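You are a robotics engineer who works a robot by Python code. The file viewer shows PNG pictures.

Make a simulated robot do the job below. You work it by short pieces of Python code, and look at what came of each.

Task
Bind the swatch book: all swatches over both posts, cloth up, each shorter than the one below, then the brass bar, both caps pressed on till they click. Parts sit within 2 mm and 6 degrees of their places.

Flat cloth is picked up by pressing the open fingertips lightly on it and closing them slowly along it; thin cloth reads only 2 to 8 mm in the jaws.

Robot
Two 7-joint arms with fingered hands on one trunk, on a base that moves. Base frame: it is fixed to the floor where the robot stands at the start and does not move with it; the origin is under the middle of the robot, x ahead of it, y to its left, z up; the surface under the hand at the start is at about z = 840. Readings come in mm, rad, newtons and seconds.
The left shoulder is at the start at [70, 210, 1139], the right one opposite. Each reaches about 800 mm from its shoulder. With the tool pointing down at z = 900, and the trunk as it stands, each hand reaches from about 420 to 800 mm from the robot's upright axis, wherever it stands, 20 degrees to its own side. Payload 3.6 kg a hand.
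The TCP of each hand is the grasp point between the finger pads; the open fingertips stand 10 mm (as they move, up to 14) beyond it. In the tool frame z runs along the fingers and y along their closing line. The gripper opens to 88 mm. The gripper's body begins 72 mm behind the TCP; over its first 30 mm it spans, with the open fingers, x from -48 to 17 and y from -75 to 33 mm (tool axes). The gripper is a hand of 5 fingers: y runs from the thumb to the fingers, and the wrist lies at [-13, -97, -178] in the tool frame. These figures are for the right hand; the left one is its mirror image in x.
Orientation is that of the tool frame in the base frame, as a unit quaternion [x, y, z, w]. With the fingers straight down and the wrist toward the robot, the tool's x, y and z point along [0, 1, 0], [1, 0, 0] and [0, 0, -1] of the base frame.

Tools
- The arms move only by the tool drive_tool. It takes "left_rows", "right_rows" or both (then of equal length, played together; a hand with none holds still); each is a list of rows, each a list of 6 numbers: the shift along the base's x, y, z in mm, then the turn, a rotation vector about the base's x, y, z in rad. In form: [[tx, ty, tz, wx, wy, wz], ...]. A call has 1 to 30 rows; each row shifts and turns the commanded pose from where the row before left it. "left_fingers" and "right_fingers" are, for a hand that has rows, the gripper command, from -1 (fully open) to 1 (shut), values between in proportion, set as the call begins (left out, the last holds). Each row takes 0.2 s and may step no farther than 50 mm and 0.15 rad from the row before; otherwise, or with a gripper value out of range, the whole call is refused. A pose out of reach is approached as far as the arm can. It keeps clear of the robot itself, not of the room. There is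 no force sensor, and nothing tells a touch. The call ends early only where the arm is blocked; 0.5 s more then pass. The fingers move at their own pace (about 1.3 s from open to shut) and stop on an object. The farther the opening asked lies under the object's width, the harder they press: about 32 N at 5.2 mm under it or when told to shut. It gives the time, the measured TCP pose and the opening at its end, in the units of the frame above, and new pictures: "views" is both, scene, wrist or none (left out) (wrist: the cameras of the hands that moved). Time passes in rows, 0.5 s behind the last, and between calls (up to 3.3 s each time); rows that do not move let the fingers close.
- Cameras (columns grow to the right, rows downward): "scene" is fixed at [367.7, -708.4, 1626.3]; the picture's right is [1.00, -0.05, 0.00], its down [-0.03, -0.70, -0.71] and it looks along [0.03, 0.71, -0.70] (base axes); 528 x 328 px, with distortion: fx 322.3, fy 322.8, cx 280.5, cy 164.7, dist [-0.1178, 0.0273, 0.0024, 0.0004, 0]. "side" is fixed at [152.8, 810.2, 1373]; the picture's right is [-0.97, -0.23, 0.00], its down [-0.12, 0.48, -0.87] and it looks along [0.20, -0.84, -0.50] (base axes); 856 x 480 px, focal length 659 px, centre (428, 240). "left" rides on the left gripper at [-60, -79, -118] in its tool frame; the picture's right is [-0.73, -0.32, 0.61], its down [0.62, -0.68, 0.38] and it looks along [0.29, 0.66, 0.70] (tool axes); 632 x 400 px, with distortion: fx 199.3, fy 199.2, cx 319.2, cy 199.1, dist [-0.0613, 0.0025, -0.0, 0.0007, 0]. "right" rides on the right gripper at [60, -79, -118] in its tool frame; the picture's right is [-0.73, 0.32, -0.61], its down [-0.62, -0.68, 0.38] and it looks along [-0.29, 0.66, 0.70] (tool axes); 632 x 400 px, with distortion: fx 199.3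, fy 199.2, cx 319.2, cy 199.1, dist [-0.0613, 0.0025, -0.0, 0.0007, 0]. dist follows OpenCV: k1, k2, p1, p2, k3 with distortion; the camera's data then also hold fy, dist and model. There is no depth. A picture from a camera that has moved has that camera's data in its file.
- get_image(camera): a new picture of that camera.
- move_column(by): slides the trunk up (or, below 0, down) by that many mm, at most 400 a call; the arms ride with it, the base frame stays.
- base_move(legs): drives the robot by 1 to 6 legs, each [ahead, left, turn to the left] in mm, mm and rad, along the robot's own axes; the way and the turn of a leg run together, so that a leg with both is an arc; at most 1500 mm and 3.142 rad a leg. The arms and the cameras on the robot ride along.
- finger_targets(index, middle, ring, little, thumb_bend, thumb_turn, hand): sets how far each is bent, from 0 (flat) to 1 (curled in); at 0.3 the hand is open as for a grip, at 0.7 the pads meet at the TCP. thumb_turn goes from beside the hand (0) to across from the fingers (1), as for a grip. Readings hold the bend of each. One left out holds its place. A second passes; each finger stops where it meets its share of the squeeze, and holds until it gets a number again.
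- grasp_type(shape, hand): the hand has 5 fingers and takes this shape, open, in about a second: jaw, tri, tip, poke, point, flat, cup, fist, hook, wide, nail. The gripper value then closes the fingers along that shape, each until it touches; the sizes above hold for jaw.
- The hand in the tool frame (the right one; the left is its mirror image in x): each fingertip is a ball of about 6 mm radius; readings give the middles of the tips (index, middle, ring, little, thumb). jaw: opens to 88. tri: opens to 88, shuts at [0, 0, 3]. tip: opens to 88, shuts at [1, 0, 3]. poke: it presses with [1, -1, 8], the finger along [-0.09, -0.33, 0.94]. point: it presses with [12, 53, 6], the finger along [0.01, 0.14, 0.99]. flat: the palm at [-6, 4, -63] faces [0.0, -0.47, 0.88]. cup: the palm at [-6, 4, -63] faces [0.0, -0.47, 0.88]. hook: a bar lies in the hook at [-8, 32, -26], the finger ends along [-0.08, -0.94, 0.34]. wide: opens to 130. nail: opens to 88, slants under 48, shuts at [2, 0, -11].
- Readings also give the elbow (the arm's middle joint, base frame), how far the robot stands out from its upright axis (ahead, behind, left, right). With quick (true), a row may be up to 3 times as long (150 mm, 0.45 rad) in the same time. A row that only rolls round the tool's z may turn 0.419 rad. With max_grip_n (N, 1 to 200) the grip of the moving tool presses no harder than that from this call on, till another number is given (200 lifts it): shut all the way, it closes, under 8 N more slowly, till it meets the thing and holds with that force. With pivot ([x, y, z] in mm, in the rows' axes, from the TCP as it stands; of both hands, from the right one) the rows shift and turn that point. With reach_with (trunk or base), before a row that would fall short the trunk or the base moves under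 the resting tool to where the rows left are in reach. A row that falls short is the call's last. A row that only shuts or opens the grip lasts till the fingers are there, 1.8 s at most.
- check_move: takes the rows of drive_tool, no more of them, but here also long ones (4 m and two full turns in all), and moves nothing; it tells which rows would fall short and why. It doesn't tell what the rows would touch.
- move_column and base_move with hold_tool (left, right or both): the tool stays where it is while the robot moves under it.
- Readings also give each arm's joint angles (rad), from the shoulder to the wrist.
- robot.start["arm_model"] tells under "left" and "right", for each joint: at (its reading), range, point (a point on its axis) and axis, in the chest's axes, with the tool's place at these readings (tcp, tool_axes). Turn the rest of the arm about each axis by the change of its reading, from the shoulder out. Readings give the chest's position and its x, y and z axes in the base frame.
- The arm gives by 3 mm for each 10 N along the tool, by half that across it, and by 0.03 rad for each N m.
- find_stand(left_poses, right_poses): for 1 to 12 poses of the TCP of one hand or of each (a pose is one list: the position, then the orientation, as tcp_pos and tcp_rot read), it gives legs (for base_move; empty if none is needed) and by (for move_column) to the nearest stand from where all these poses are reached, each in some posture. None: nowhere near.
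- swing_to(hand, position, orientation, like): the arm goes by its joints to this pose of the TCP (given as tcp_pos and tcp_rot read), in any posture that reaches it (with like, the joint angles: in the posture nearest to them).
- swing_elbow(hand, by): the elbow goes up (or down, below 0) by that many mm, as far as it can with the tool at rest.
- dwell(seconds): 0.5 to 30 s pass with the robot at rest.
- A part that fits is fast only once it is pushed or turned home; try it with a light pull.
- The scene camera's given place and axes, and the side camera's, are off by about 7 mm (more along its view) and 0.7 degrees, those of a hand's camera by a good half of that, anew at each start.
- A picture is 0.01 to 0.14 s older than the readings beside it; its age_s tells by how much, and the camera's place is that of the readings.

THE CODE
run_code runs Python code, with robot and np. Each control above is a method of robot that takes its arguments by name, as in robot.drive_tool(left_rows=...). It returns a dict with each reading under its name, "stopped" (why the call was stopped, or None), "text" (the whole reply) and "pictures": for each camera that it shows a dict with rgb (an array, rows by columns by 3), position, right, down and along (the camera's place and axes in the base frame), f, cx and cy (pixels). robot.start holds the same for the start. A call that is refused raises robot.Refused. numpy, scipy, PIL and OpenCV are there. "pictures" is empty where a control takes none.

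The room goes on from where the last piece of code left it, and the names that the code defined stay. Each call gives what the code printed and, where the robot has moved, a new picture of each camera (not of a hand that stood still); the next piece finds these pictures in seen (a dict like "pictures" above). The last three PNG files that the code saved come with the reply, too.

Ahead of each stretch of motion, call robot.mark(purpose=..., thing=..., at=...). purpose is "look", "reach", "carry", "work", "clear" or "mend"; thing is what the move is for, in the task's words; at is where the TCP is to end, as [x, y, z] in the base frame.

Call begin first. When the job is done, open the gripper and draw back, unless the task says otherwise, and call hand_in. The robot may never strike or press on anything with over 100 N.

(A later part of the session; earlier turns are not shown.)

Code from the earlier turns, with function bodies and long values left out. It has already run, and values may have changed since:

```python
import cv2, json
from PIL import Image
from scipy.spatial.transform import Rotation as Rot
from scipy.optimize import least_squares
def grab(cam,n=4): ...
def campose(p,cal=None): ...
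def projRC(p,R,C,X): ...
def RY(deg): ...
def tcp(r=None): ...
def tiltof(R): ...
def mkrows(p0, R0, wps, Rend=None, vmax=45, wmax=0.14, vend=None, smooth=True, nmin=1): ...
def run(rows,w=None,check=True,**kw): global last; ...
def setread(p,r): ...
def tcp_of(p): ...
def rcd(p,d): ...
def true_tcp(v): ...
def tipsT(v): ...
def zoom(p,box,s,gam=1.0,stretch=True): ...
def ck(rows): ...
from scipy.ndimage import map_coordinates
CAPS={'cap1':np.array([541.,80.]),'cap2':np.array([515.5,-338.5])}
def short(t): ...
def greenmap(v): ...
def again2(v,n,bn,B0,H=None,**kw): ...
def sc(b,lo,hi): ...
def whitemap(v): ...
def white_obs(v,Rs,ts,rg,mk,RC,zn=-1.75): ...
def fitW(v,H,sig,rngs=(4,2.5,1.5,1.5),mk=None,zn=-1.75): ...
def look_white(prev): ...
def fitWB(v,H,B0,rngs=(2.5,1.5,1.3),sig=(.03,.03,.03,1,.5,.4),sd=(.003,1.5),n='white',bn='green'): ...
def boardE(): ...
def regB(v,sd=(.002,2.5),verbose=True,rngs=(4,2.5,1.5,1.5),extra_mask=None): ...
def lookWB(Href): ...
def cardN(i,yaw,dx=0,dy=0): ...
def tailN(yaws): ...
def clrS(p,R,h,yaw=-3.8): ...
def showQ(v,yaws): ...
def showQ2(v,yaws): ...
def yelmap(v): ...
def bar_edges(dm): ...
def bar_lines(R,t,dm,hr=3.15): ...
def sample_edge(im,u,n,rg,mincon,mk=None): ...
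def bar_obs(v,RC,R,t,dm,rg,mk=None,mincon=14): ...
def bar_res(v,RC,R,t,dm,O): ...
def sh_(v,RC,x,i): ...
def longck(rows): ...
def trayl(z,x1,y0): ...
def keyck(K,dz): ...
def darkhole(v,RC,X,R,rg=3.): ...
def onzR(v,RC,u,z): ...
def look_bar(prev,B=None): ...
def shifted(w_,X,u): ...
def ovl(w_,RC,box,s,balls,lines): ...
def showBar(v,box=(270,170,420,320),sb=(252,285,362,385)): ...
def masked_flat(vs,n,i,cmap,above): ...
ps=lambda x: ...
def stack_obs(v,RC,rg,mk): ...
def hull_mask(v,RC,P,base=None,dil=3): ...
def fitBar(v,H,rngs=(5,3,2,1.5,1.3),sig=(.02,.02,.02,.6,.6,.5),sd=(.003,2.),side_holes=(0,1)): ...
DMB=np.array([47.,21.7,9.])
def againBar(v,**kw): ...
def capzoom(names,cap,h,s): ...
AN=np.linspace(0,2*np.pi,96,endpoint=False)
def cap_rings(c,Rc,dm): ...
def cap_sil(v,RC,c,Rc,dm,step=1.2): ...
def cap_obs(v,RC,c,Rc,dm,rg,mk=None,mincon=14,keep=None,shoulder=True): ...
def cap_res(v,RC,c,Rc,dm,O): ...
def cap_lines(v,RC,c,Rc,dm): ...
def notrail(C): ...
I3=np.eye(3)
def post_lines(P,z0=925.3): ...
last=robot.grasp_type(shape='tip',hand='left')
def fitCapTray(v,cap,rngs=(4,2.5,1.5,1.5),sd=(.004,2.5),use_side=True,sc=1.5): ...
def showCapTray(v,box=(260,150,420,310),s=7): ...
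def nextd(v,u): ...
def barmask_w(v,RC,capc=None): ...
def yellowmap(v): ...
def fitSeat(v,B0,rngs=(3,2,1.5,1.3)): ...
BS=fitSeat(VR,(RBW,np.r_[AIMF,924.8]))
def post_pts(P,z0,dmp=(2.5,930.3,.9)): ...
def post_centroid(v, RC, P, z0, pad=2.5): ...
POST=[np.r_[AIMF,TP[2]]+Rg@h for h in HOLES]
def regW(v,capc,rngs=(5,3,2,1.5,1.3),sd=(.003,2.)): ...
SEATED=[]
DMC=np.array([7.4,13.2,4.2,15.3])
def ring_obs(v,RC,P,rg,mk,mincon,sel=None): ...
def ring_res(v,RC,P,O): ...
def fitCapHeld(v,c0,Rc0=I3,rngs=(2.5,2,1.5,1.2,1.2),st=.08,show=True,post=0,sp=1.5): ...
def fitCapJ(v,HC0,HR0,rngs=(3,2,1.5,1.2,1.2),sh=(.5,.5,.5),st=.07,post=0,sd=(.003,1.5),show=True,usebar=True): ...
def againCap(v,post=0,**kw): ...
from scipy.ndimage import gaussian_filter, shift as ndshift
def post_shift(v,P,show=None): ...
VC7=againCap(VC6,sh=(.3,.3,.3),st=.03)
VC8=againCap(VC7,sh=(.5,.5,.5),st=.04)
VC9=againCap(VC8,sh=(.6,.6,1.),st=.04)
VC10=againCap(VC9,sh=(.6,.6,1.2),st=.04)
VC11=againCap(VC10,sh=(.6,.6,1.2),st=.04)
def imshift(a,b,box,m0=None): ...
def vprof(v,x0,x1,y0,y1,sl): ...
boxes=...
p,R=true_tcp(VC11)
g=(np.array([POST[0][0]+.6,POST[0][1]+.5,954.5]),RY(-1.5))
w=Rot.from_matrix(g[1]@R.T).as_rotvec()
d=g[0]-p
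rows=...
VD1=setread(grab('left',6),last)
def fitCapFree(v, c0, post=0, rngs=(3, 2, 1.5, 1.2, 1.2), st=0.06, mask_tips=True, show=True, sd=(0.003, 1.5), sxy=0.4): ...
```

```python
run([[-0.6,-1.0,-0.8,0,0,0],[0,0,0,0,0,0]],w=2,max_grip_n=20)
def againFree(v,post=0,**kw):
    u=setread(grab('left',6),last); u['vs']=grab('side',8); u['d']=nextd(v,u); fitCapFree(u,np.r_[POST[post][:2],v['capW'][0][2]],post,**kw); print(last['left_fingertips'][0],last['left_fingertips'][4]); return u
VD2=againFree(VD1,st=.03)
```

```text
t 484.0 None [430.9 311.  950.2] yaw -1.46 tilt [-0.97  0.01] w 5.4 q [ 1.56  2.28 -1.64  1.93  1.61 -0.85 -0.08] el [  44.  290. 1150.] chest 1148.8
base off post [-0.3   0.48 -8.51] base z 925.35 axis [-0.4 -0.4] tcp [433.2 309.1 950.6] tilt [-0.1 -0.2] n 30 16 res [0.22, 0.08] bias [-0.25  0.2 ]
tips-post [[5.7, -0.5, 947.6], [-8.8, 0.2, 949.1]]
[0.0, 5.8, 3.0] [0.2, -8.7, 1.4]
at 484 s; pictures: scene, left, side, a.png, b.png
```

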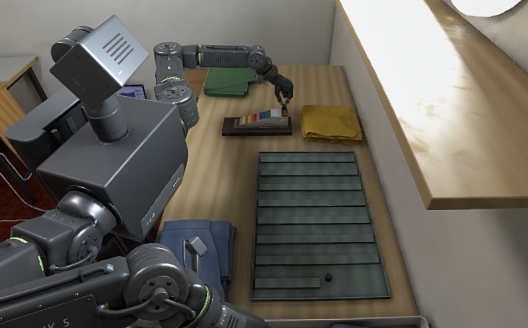

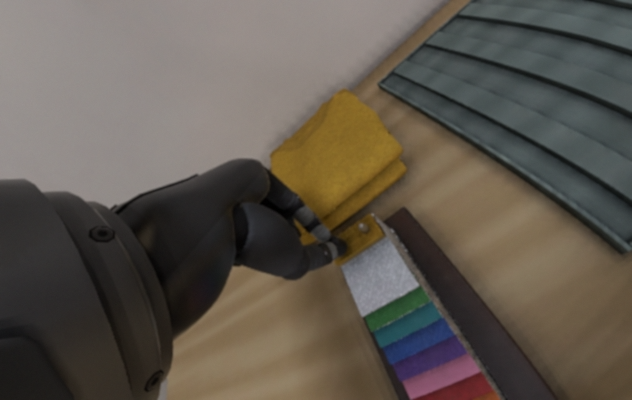

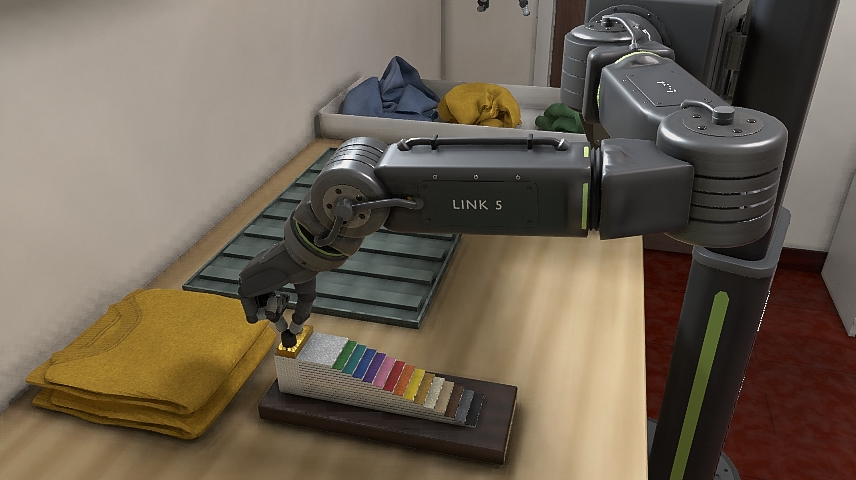

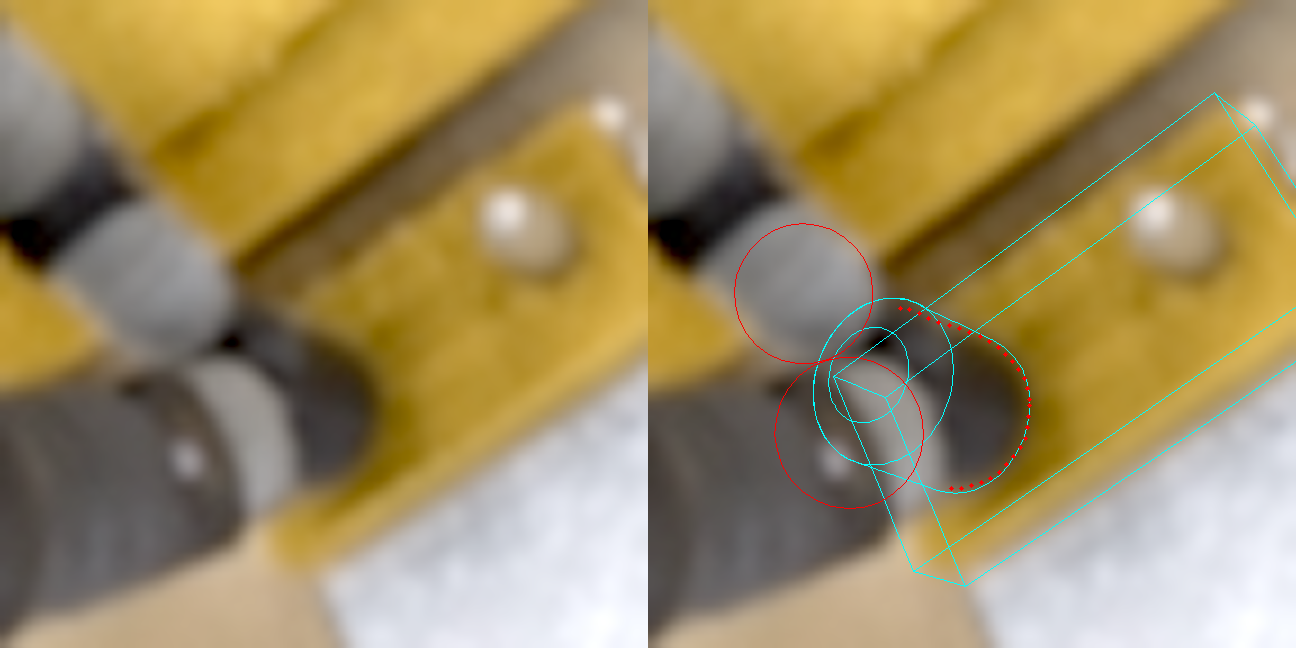

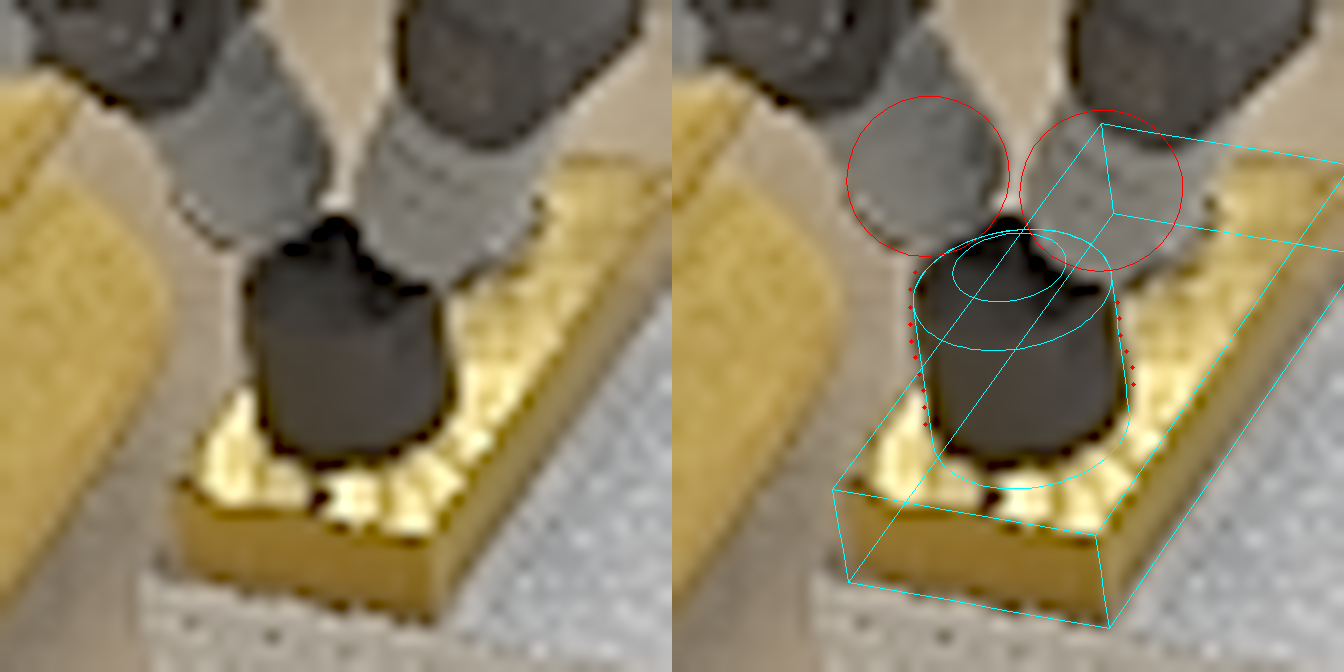

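```python
robot.mark(purpose='work',thing='cap',at=[434,310,946])
run([[1.1,0,-1,0,0,0],[0,0,-3,0,0,0],[0,0,-3,0,0,0],[0,0,-3,0,0,0],[0,0,-3,0,0,0]])
def quick(v):
    u=setread(grab('left',4),last); u['vs']=grab('side',8); u['d']=nextd(v,u); print(last['left_fingertips'][0],last['left_fingertips'][4]); return u
def strip(vs_,box=(268,312,312,364),s=8,fn='c.png',post=0):
    ims=[]
    for v in vs_:
        w_=v['vs']; RS=campose(w_); L=[]
        for z in (926.75,924.9):
            P=cap_rings(np.r_[POST[post][:2]+[-.3,.25],z],I3,DMC)[0]; L.append(P[np.cos(AN-np.radians(119))>-.1])
        ims.append(np.vstack([zoom(w_,box,s,.6,False),ovl(w_,RS,box,s,[],L)]))
    Image.fromarray(np.hstack(ims)).save(fn)
VD3=quick(VD2); strip([VD1,VD2,VD3],s=10)
```

```text
t 485.4 None [432.6 308.7 941.8] yaw -1.46 tilt [-0.9  -0.39] w 1.7 q [ 1.57  2.27 -1.67  1.93  1.6  -0.83 -0.08] el [  47.  290. 1149.] chest 1149.4
[-0.4, 8.8, 4.1] [-0.6, -7.8, 2.2]
at 485 s; pictures: scene, left, side, c.png
```

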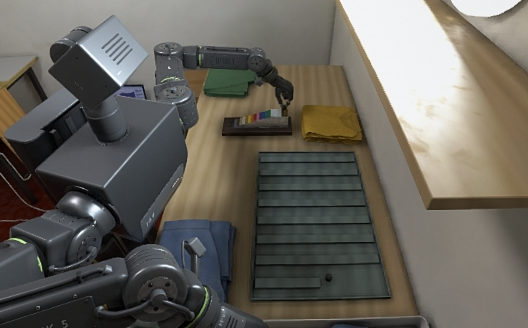

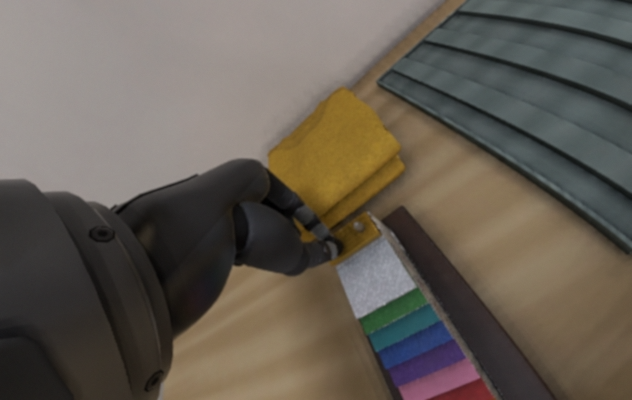

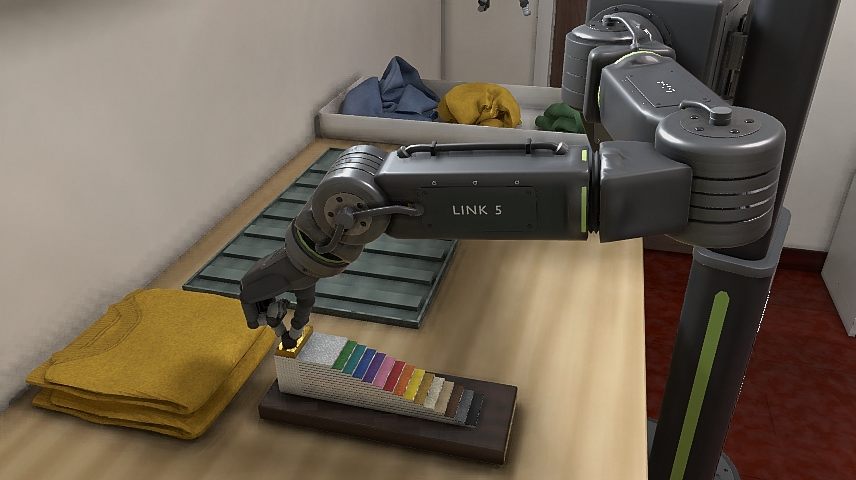

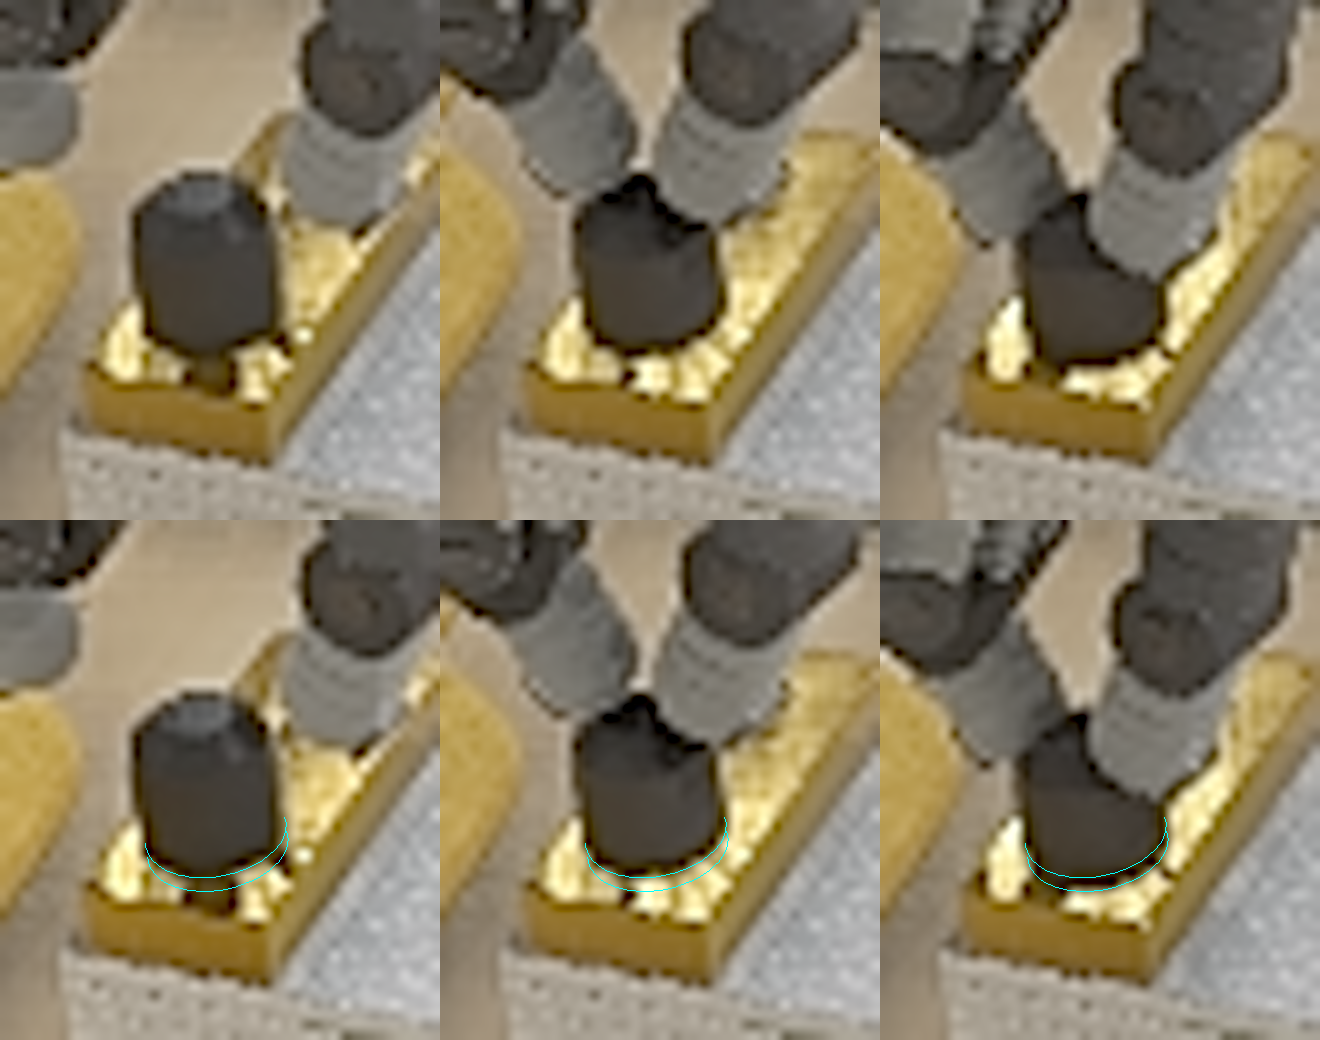

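```python
run([[0,0,3.5,0,0,0],[0,0,3.5,0,0,0],[0,0,2.5,0,0,0]])
VD4=quick(VD3); strip([VD2,VD3,VD4],s=10)
```

```text
t 486.3 None [433.6 311.  948.6] yaw -1.46 tilt [-0.97 -0.15] w 2.6 q [ 1.56  2.27 -1.65  1.92  1.61 -0.84 -0.08] el [  47.  290. 1151.] chest 1149.4
[-0.8, 8.0, 3.8] [-0.2, -6.9, 2.4]
at 486 s; pictures: scene, left, side, c.png
```

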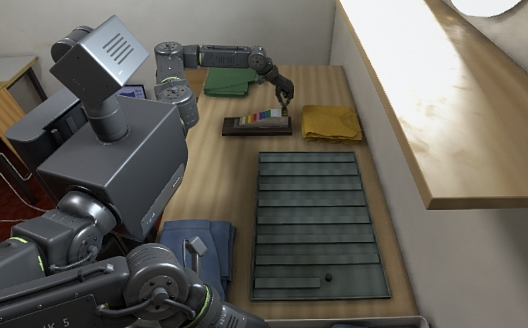

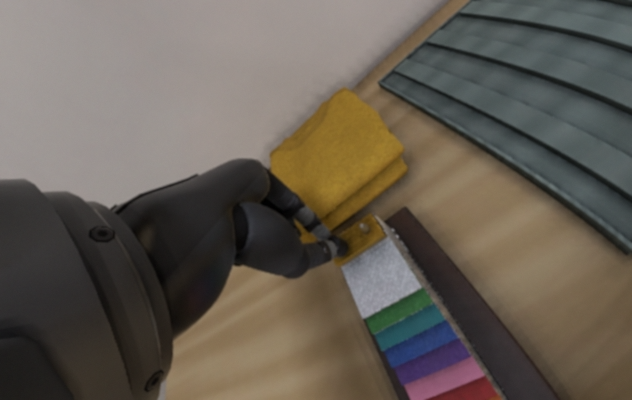

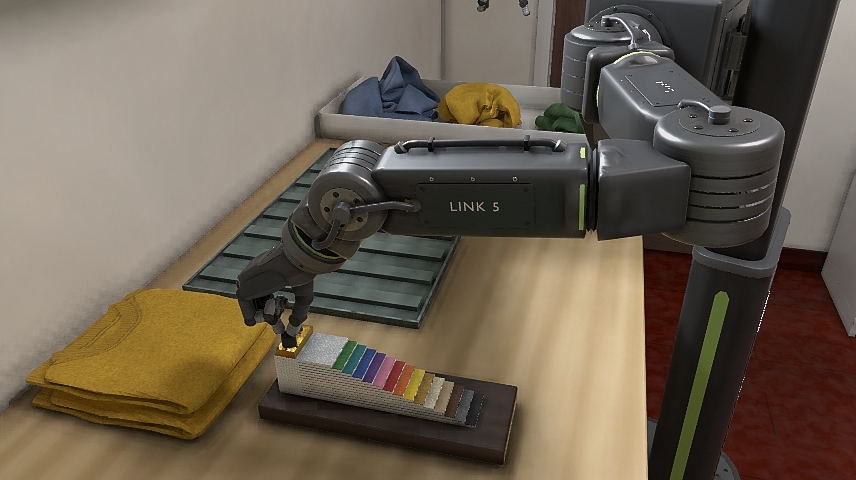

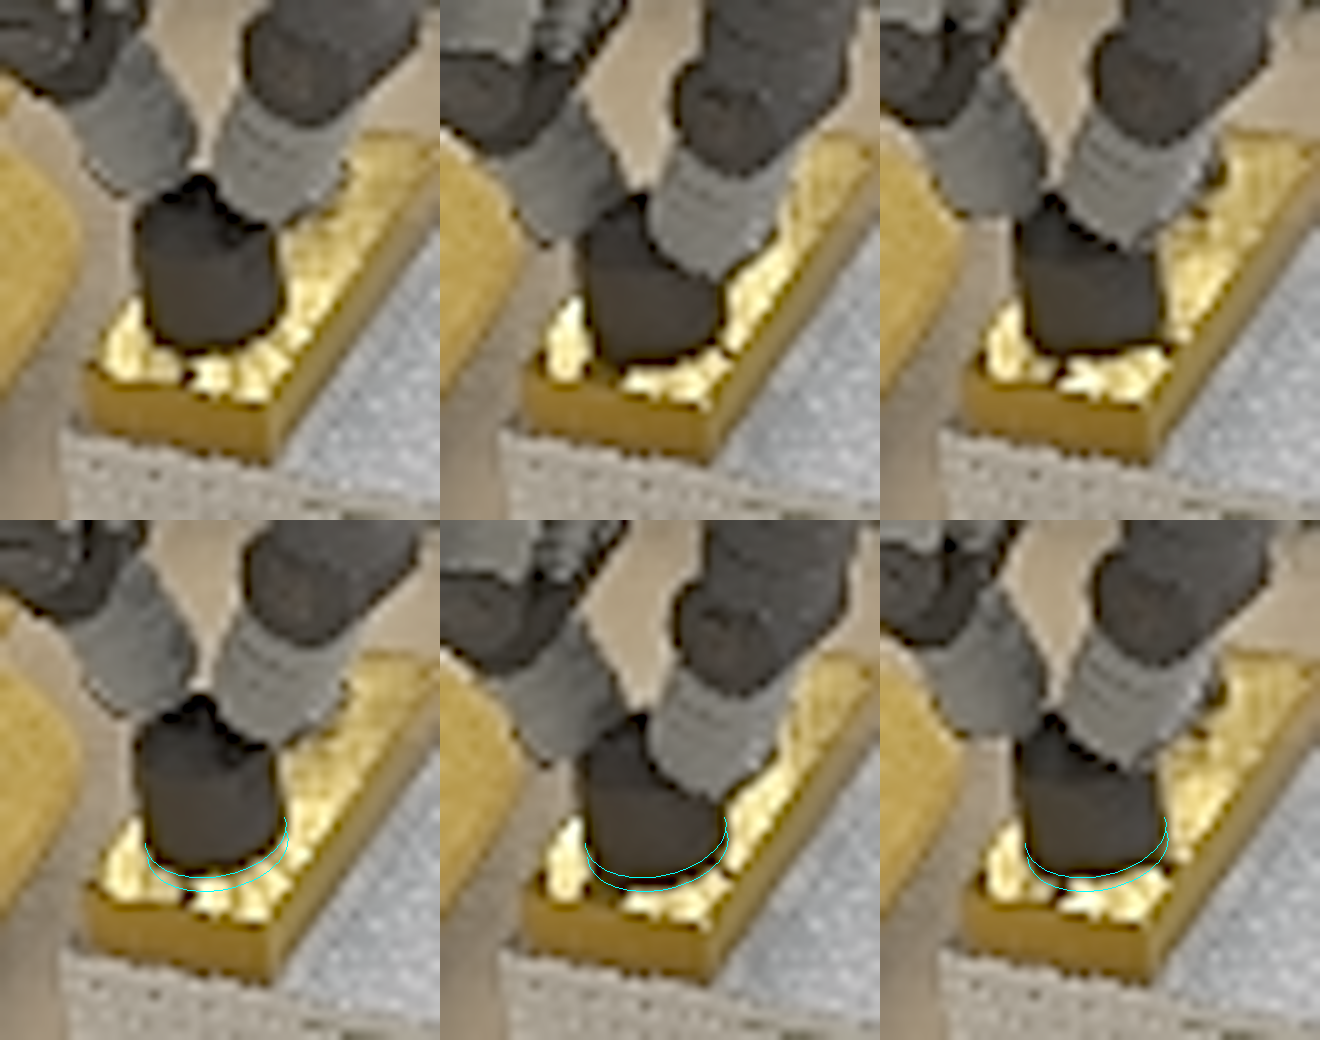

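```python
robot.mark(purpose='work',thing='cap',at=[434,309,938])
run([[0,0,0.5,0,0,0],[-0.5,0,-2,0,0,0],[-0.3,0,-4.5,0,0,0],[0,0,-4.5,0,0,0],[0,0,-2,0,0,0]],w=23)
VD5=quick(VD4); fitCapFree(VD5,np.r_[POST[0][:2],925.5],st=.03); strip([VD1,VD4,VD5],s=10)
```

```text
t 488.1 None [431.9 309.7 934.6] yaw -1.46 tilt [-0.97 -0.15] w 25.4 q [ 1.56  2.27 -1.69  1.92  1.6  -0.81 -0.08] el [  50.  291. 1149.] chest 1149.5
[-0.1, 17.0, 3.3] [-0.3, -18.6, 2.6]
base off post [-0.12  0.83 -8.04] base z 925.82 axis [-1.5 -0.8] tcp [434.6 309.3 933.6] tilt [-0.1 -0.2] n 13 27 res [0.3, 0.19] bias [-0.14  0.2 ]
tips-post [[18.2, -0.7, 930.4], [-17.3, 0.1, 931.0]]
at 488 s; pictures: scene, left, side, a.png, b.png, c.png
```

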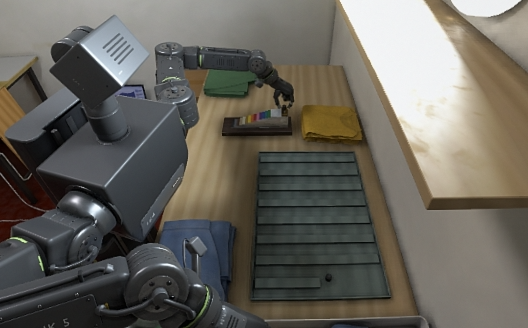

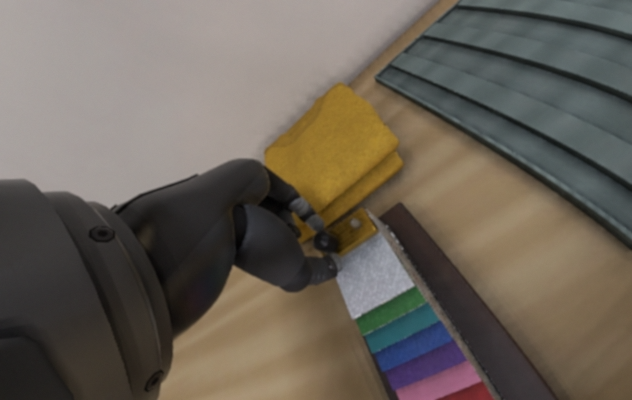

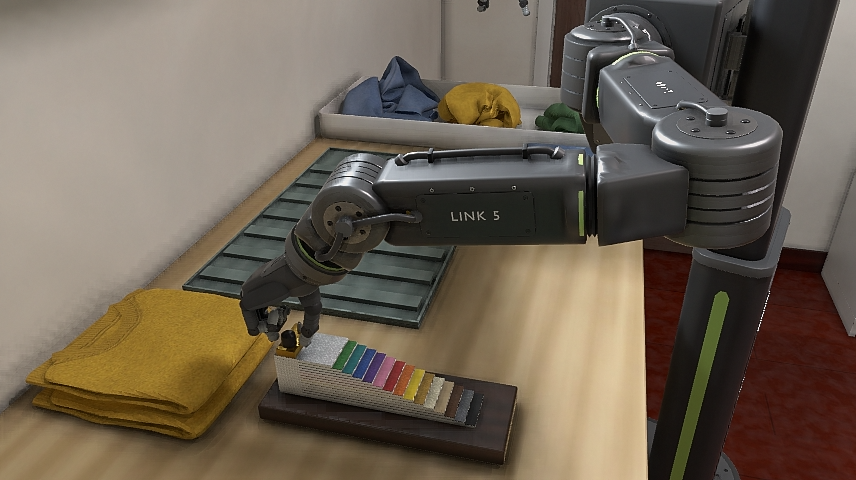

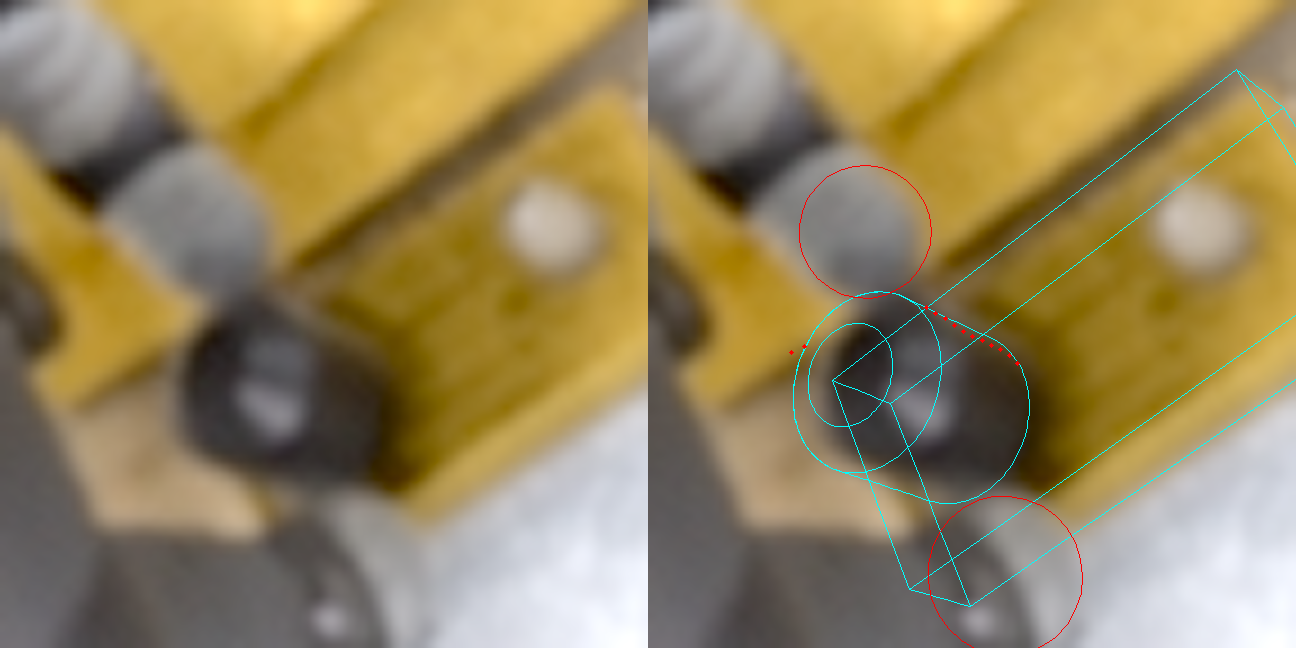

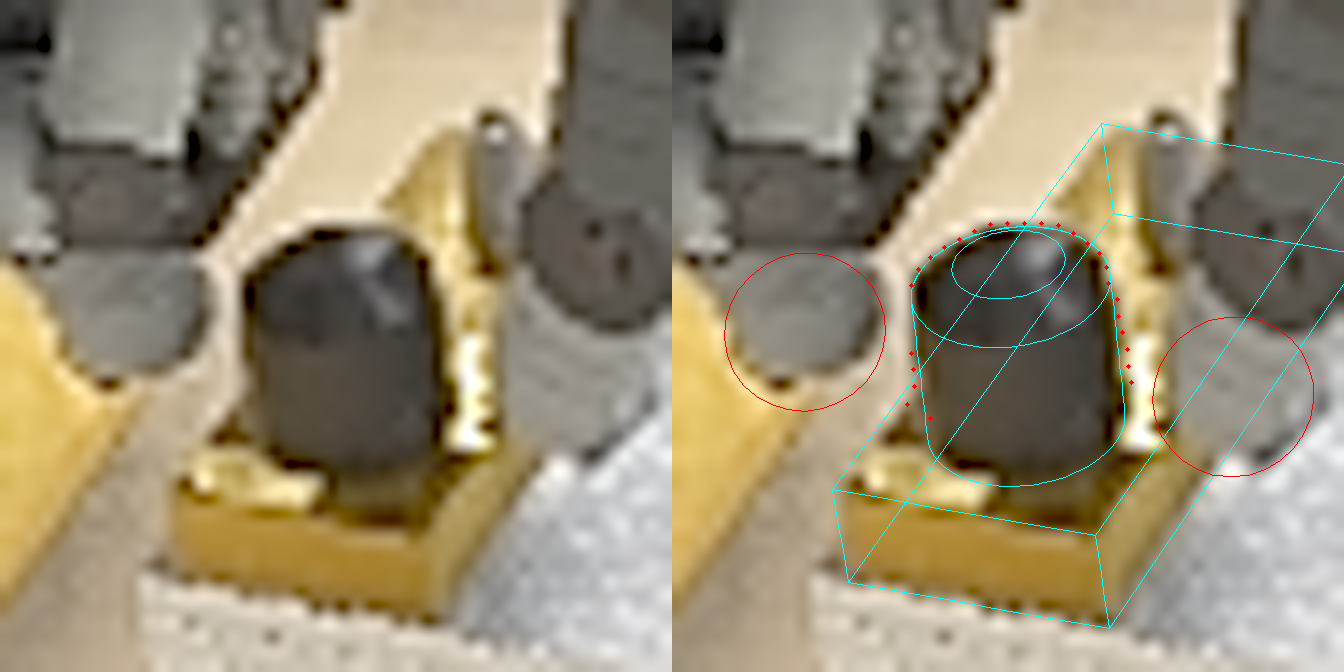

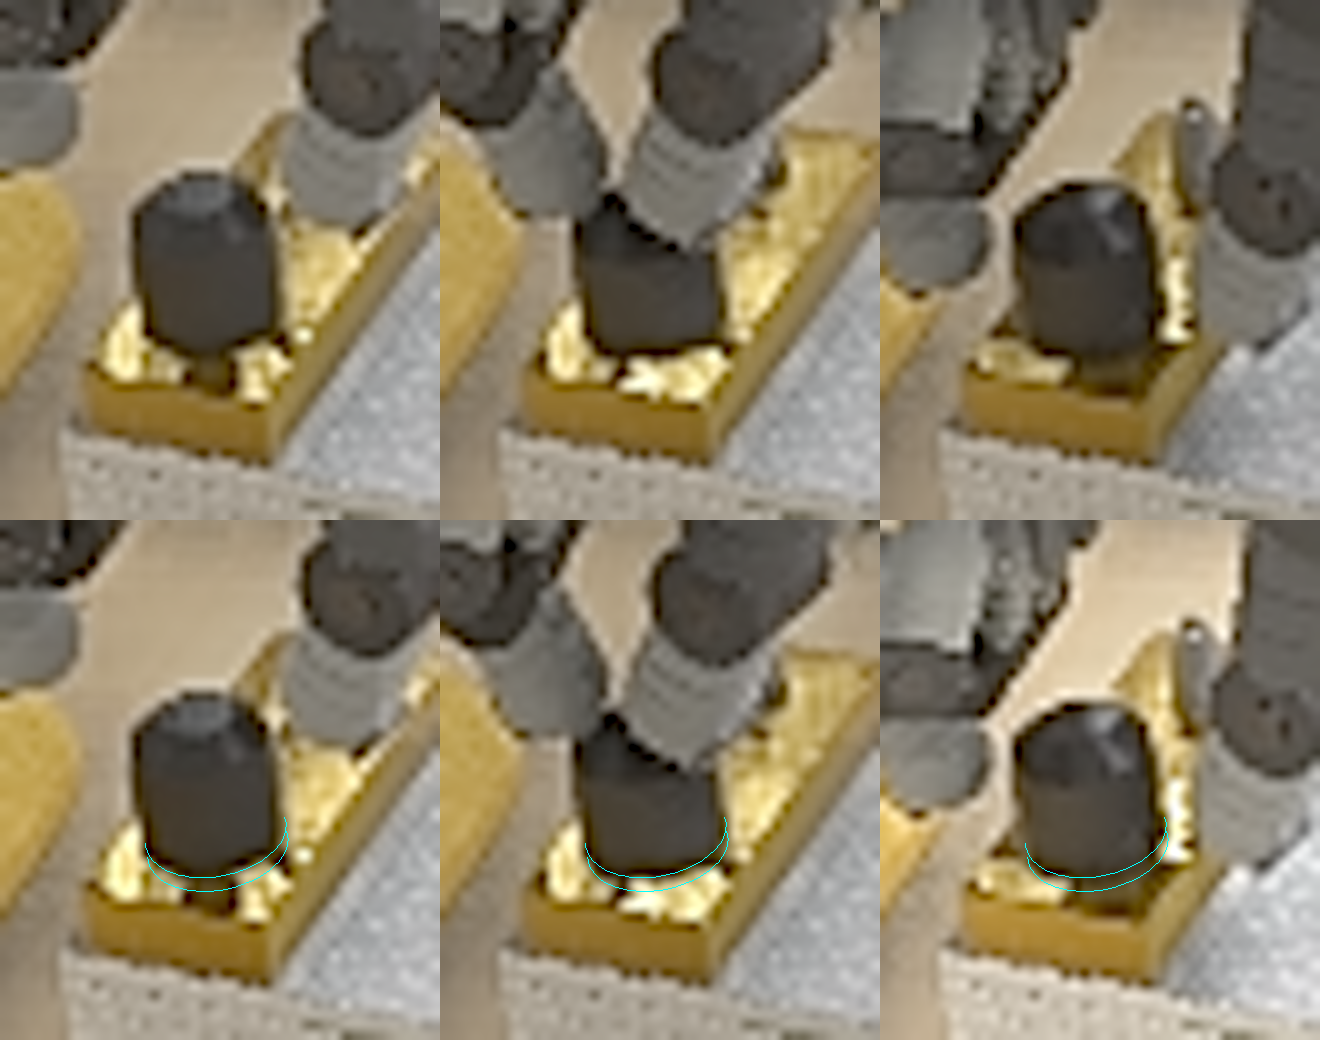

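```python
VD5['d']=np.r_[VD1['d'][:3],np.array([434.0,309.2,937.5])-tcp_of(VD5)[0]]
fitCapFree(VD5,np.r_[POST[0][:2],925.7],st=.04,rngs=(2,1.5,1.2,1.2))
def colprof(v,x0,x1,y0,y1): 
    return v['vs']['avg'][y0:y1,x0:x1].mean((1,2)).round().astype(int).tolist()
for nm,v in (('VD1',VD1),('VD2',VD2),('VD3',VD3),('VD4',VD4),('VD5',VD5)): print(nm,'top',colprof(v,287,290,326,335),'bottom',colprof(v,285,287,343,352),colprof(v,292,294,343,352))
```

```text
base off post [-0.19 -0.27 -8.88] base z 924.97 axis [3.  1.4] tcp [434.1 308.9 936.9] tilt [-0.  -0.3] n 30 25 res [0.29, 0.09] bias [0.02 0.29]
tips-post [[17.7, -1.1, 933.7], [-17.9, -0.3, 934.2]]
VD1 top [124, 128, 151, 38, 47, 48, 53, 31, 21] bottom [24, 24, 22, 13, 25, 89, 84, 40, 62] [25, 24, 12, 32, 137, 113, 156, 152, 171]
VD2 top [81, 90, 120, 24, 1, 5, 5, 10, 16] bottom [24, 24, 21, 11, 30, 83, 75, 36, 61] [29, 28, 15, 58, 118, 150, 180, 181, 199]
VD3 top [124, 128, 134, 144, 99, 23, 30, 35, 35] bottom [24, 24, 22, 19, 15, 8, 23, 73, 54] [24, 23, 24, 16, 11, 107, 209, 195, 211]
VD4 top [52, 62, 62, 58, 66, 69, 73, 68, 41] bottom [24, 25, 22, 17, 8, 36, 18, 100, 54] [29, 28, 23, 12, 84, 158, 192, 192, 208]
VD5 top [124, 129, 133, 140, 20, 30, 34, 25, 18] bottom [23, 23, 21, 14, 10, 104, 95, 39, 62] [21, 23, 19, 15, 18, 27, 26, 17, 17]
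at 488 s; pictures: a.png, b.png
```

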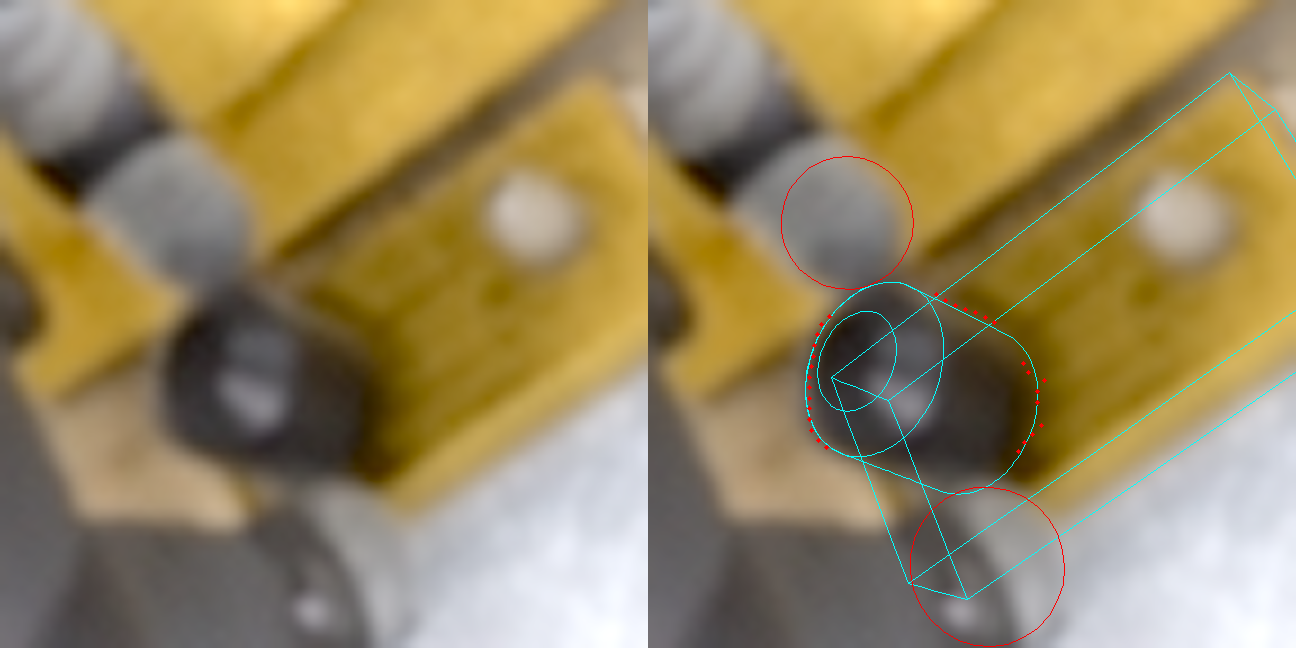

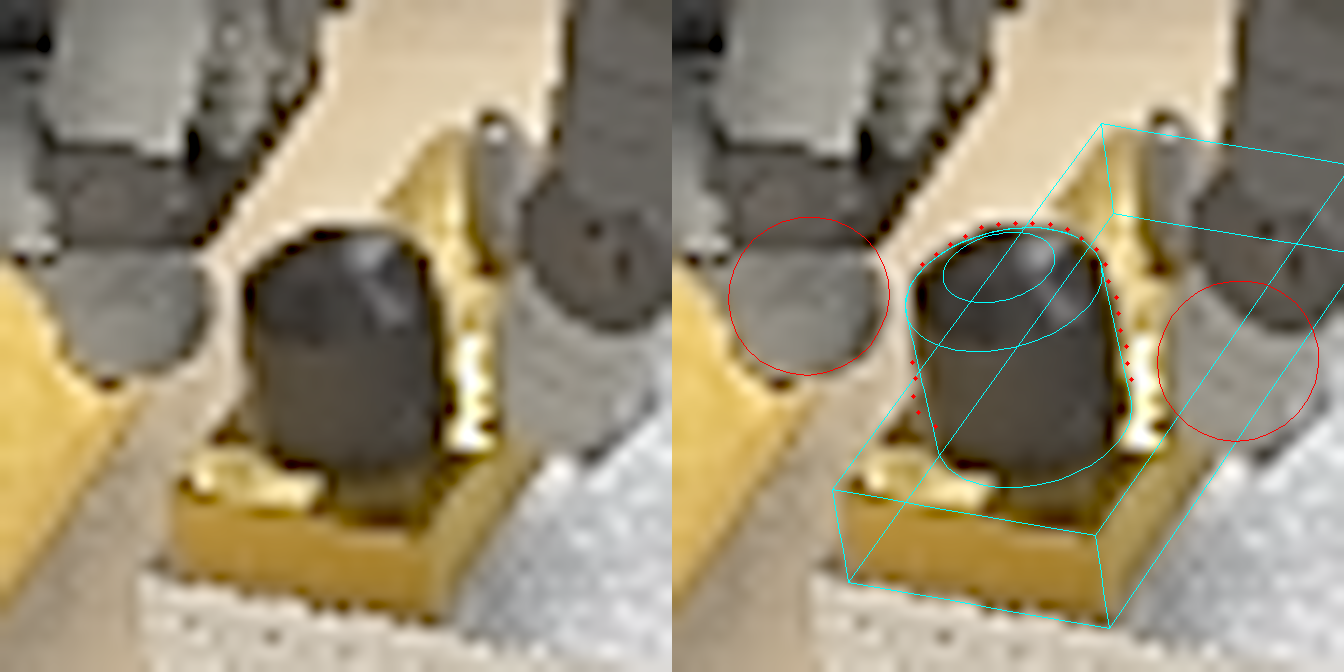

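```python
for nm,v in (('VC8',VC8),('VC9',VC9),('VC10',VC10),('VC11',VC11)): print(nm,'top',colprof(v,287,290,324,335))
run([[0,0,0,0,0,0]],w=7,max_grip_n=10)
VD6=quick(VD5)
run([[0,0,1.5,0,0,0],[0,0,1.5,0,0,0]])
VD7=quick(VD6); strip([VD5,VD6,VD7],s=10)
for nm,v in (('VD5',VD5),('VD6',VD6),('VD7',VD7)): print(nm,'top',colprof(v,287,290,324,335),'bar bottom',colprof(v,288,293,354,362),'board',colprof(v,262,266,415,426))
```

```text
VC8 top [123, 127, 146, 55, 56, 56, 56, 51, 7, 12, 13]
VC9 top [122, 121, 123, 135, 123, 30, 44, 43, 46, 9, 14]
VC10 top [121, 122, 123, 131, 143, 20, 32, 34, 29, 10, 14]
VC11 top [123, 125, 141, 72, 31, 44, 40, 21, 11, 11, 10]
t 489.7 None [432.5 309.6 934.4] yaw -1.46 tilt [-0.89 -0.07] w 13.3 q [ 1.56  2.27 -1.69  1.92  1.6  -0.81 -0.08] el [  50.  291. 1149.] chest 1149.5
[-1.2, 10.1, 3.0] [0.0, -11.8, 0.9]
t 490.6 None [433.1 310.1 935.9] yaw -1.62 tilt [-0.97  0.01] w 12.8 q [ 1.56  2.27 -1.68  1.93  1.6  -0.81 -0.08] el [  50.  291. 1149.] chest 1150.3
[-0.4, 11.2, 3.0] [-0.9, -12.2, 1.8]
VD5 top [121, 121, 124, 129, 133, 140, 20, 30, 34, 25, 18] bar bottom [53, 51, 46, 37, 105, 121, 106, 117] board [20, 19, 17, 14, 36, 33, 43, 44, 51, 60, 61]
VD6 top [123, 124, 126, 130, 135, 141, 16, 23, 23, 23, 13] bar bottom [54, 52, 47, 37, 106, 120, 106, 116] board [20, 19, 17, 13, 36, 33, 43, 44, 50, 59, 61]
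VD7 top [124, 123, 125, 130, 134, 141, 20, 21, 24, 24, 14] bar bottom [54, 52, 47, 38, 106, 120, 106, 117] board [20, 19, 17, 13, 37, 33, 43, 44, 51, 60, 61]
at 491 s; pictures: scene, left, side, c.png
```

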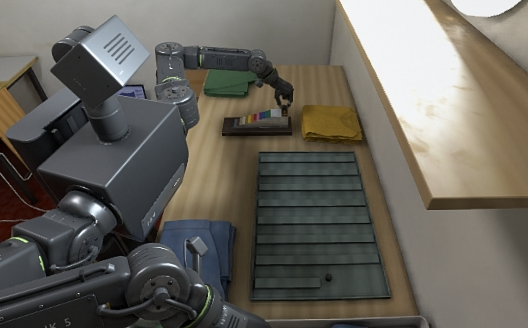

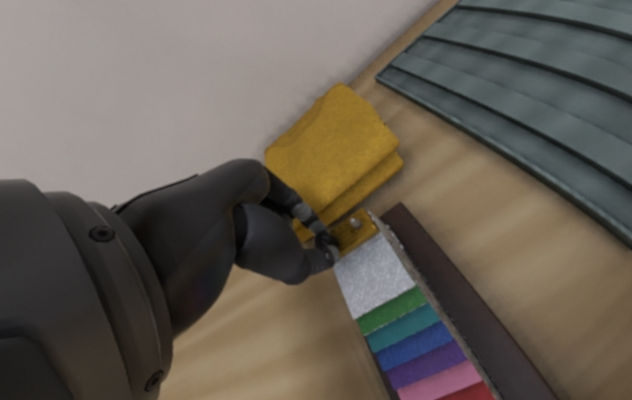

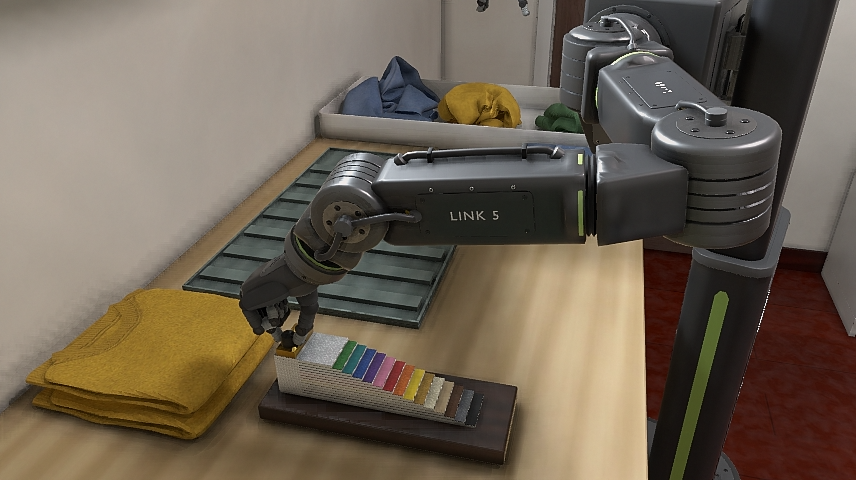

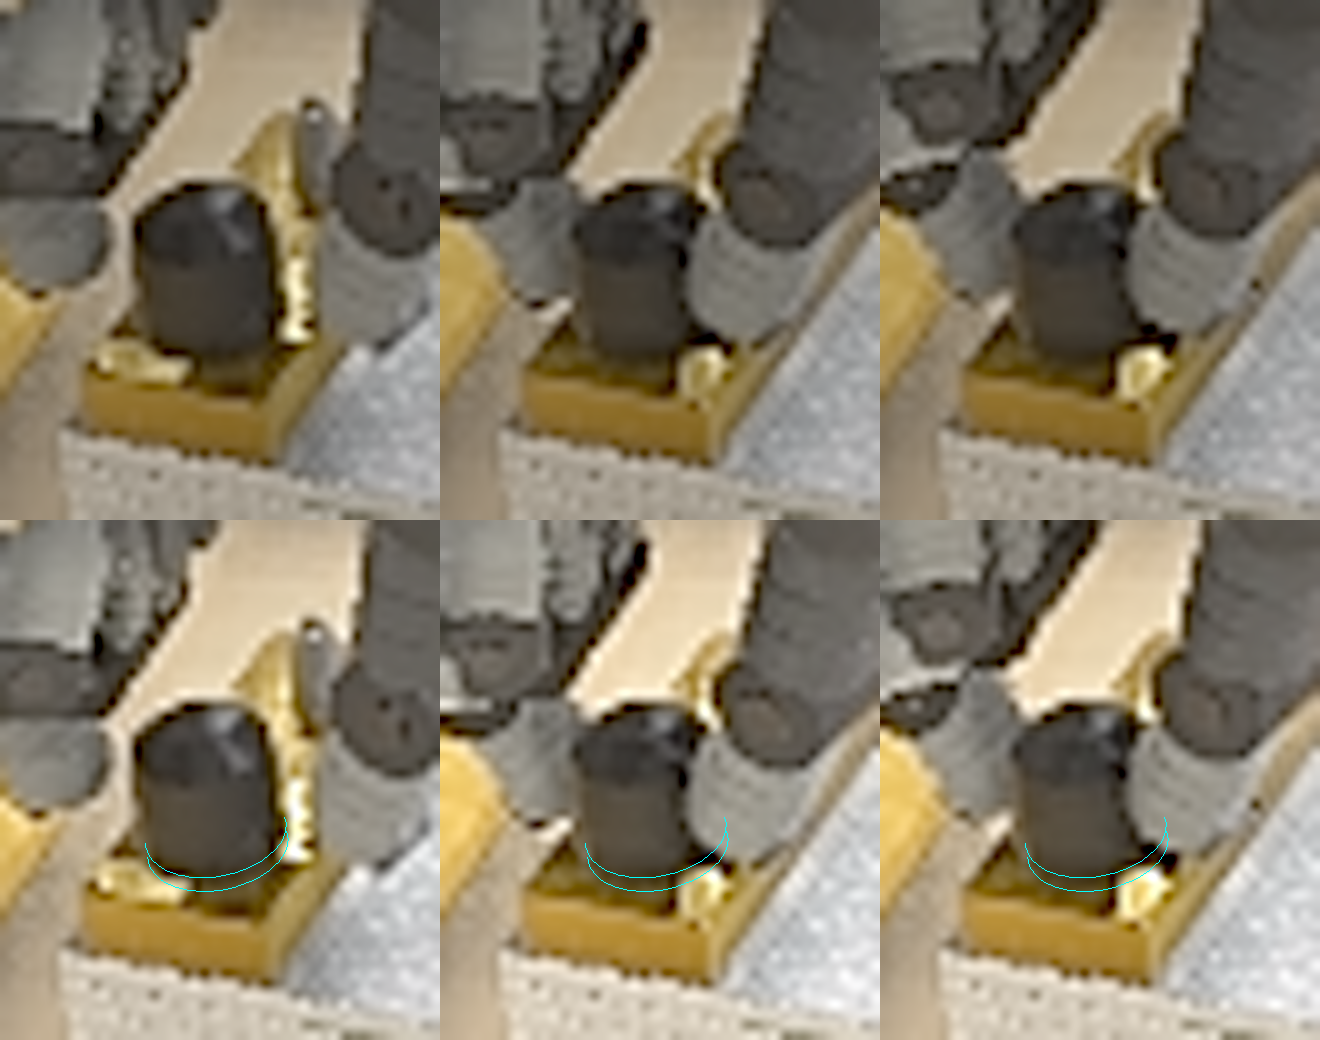

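```python
CAP0=np.r_[POST[0][:2]+[-.2,0],925.8]; SEATED=[CAP0]
p,R=tcp(); pt=np.array([434.4,309.2,939.9])  # commanded pose, true frame
r1=[[0,0,-0.5,0,0,0],[0,0,5,0,0,0],[0,0,11,0,0,0],[0,0,11,0,0,0]]
p1=pt+[0,0,26.5]; c2=CAPS['cap2']
r2=mkrows(p1,R,[(p1[0]+8,p1[1]-50,p1[2]+6,-1.5),(485,-50,955,-1.5),(c2[0]-3,c2[1]+45,910,-1.5),(c2[0]+1.2,c2[1]+.6,880,-1.5)],Rend=RY(-1.5),vmax=48)
print(len(r2),short(ck(r1+r2)))
robot.mark(purpose='clear',thing='cap',at=[434,309,966])
run(r1,w=26)
VD8=quick(VD7); VD8['vc']=grab('scene',3); strip([VD1,VD5,VD8],s=10)
print('top',colprof(VD8,287,290,324,335))
```

```text
16 OK
t 492.7 None [431.8 310.8 962.8] yaw -1.30 tilt [-0.81  0.01] w 26.6 q [ 1.55  2.28 -1.59  1.93  1.63 -0.89 -0.08] el [  45.  291. 1149.] chest 1148.6
[0.0, 19.8, 3.1] [-0.4, -19.4, 1.4]
top [123, 122, 125, 128, 133, 138, 25, 39, 42, 34, 27]
at 493 s; pictures: scene, left, side, c.png
```

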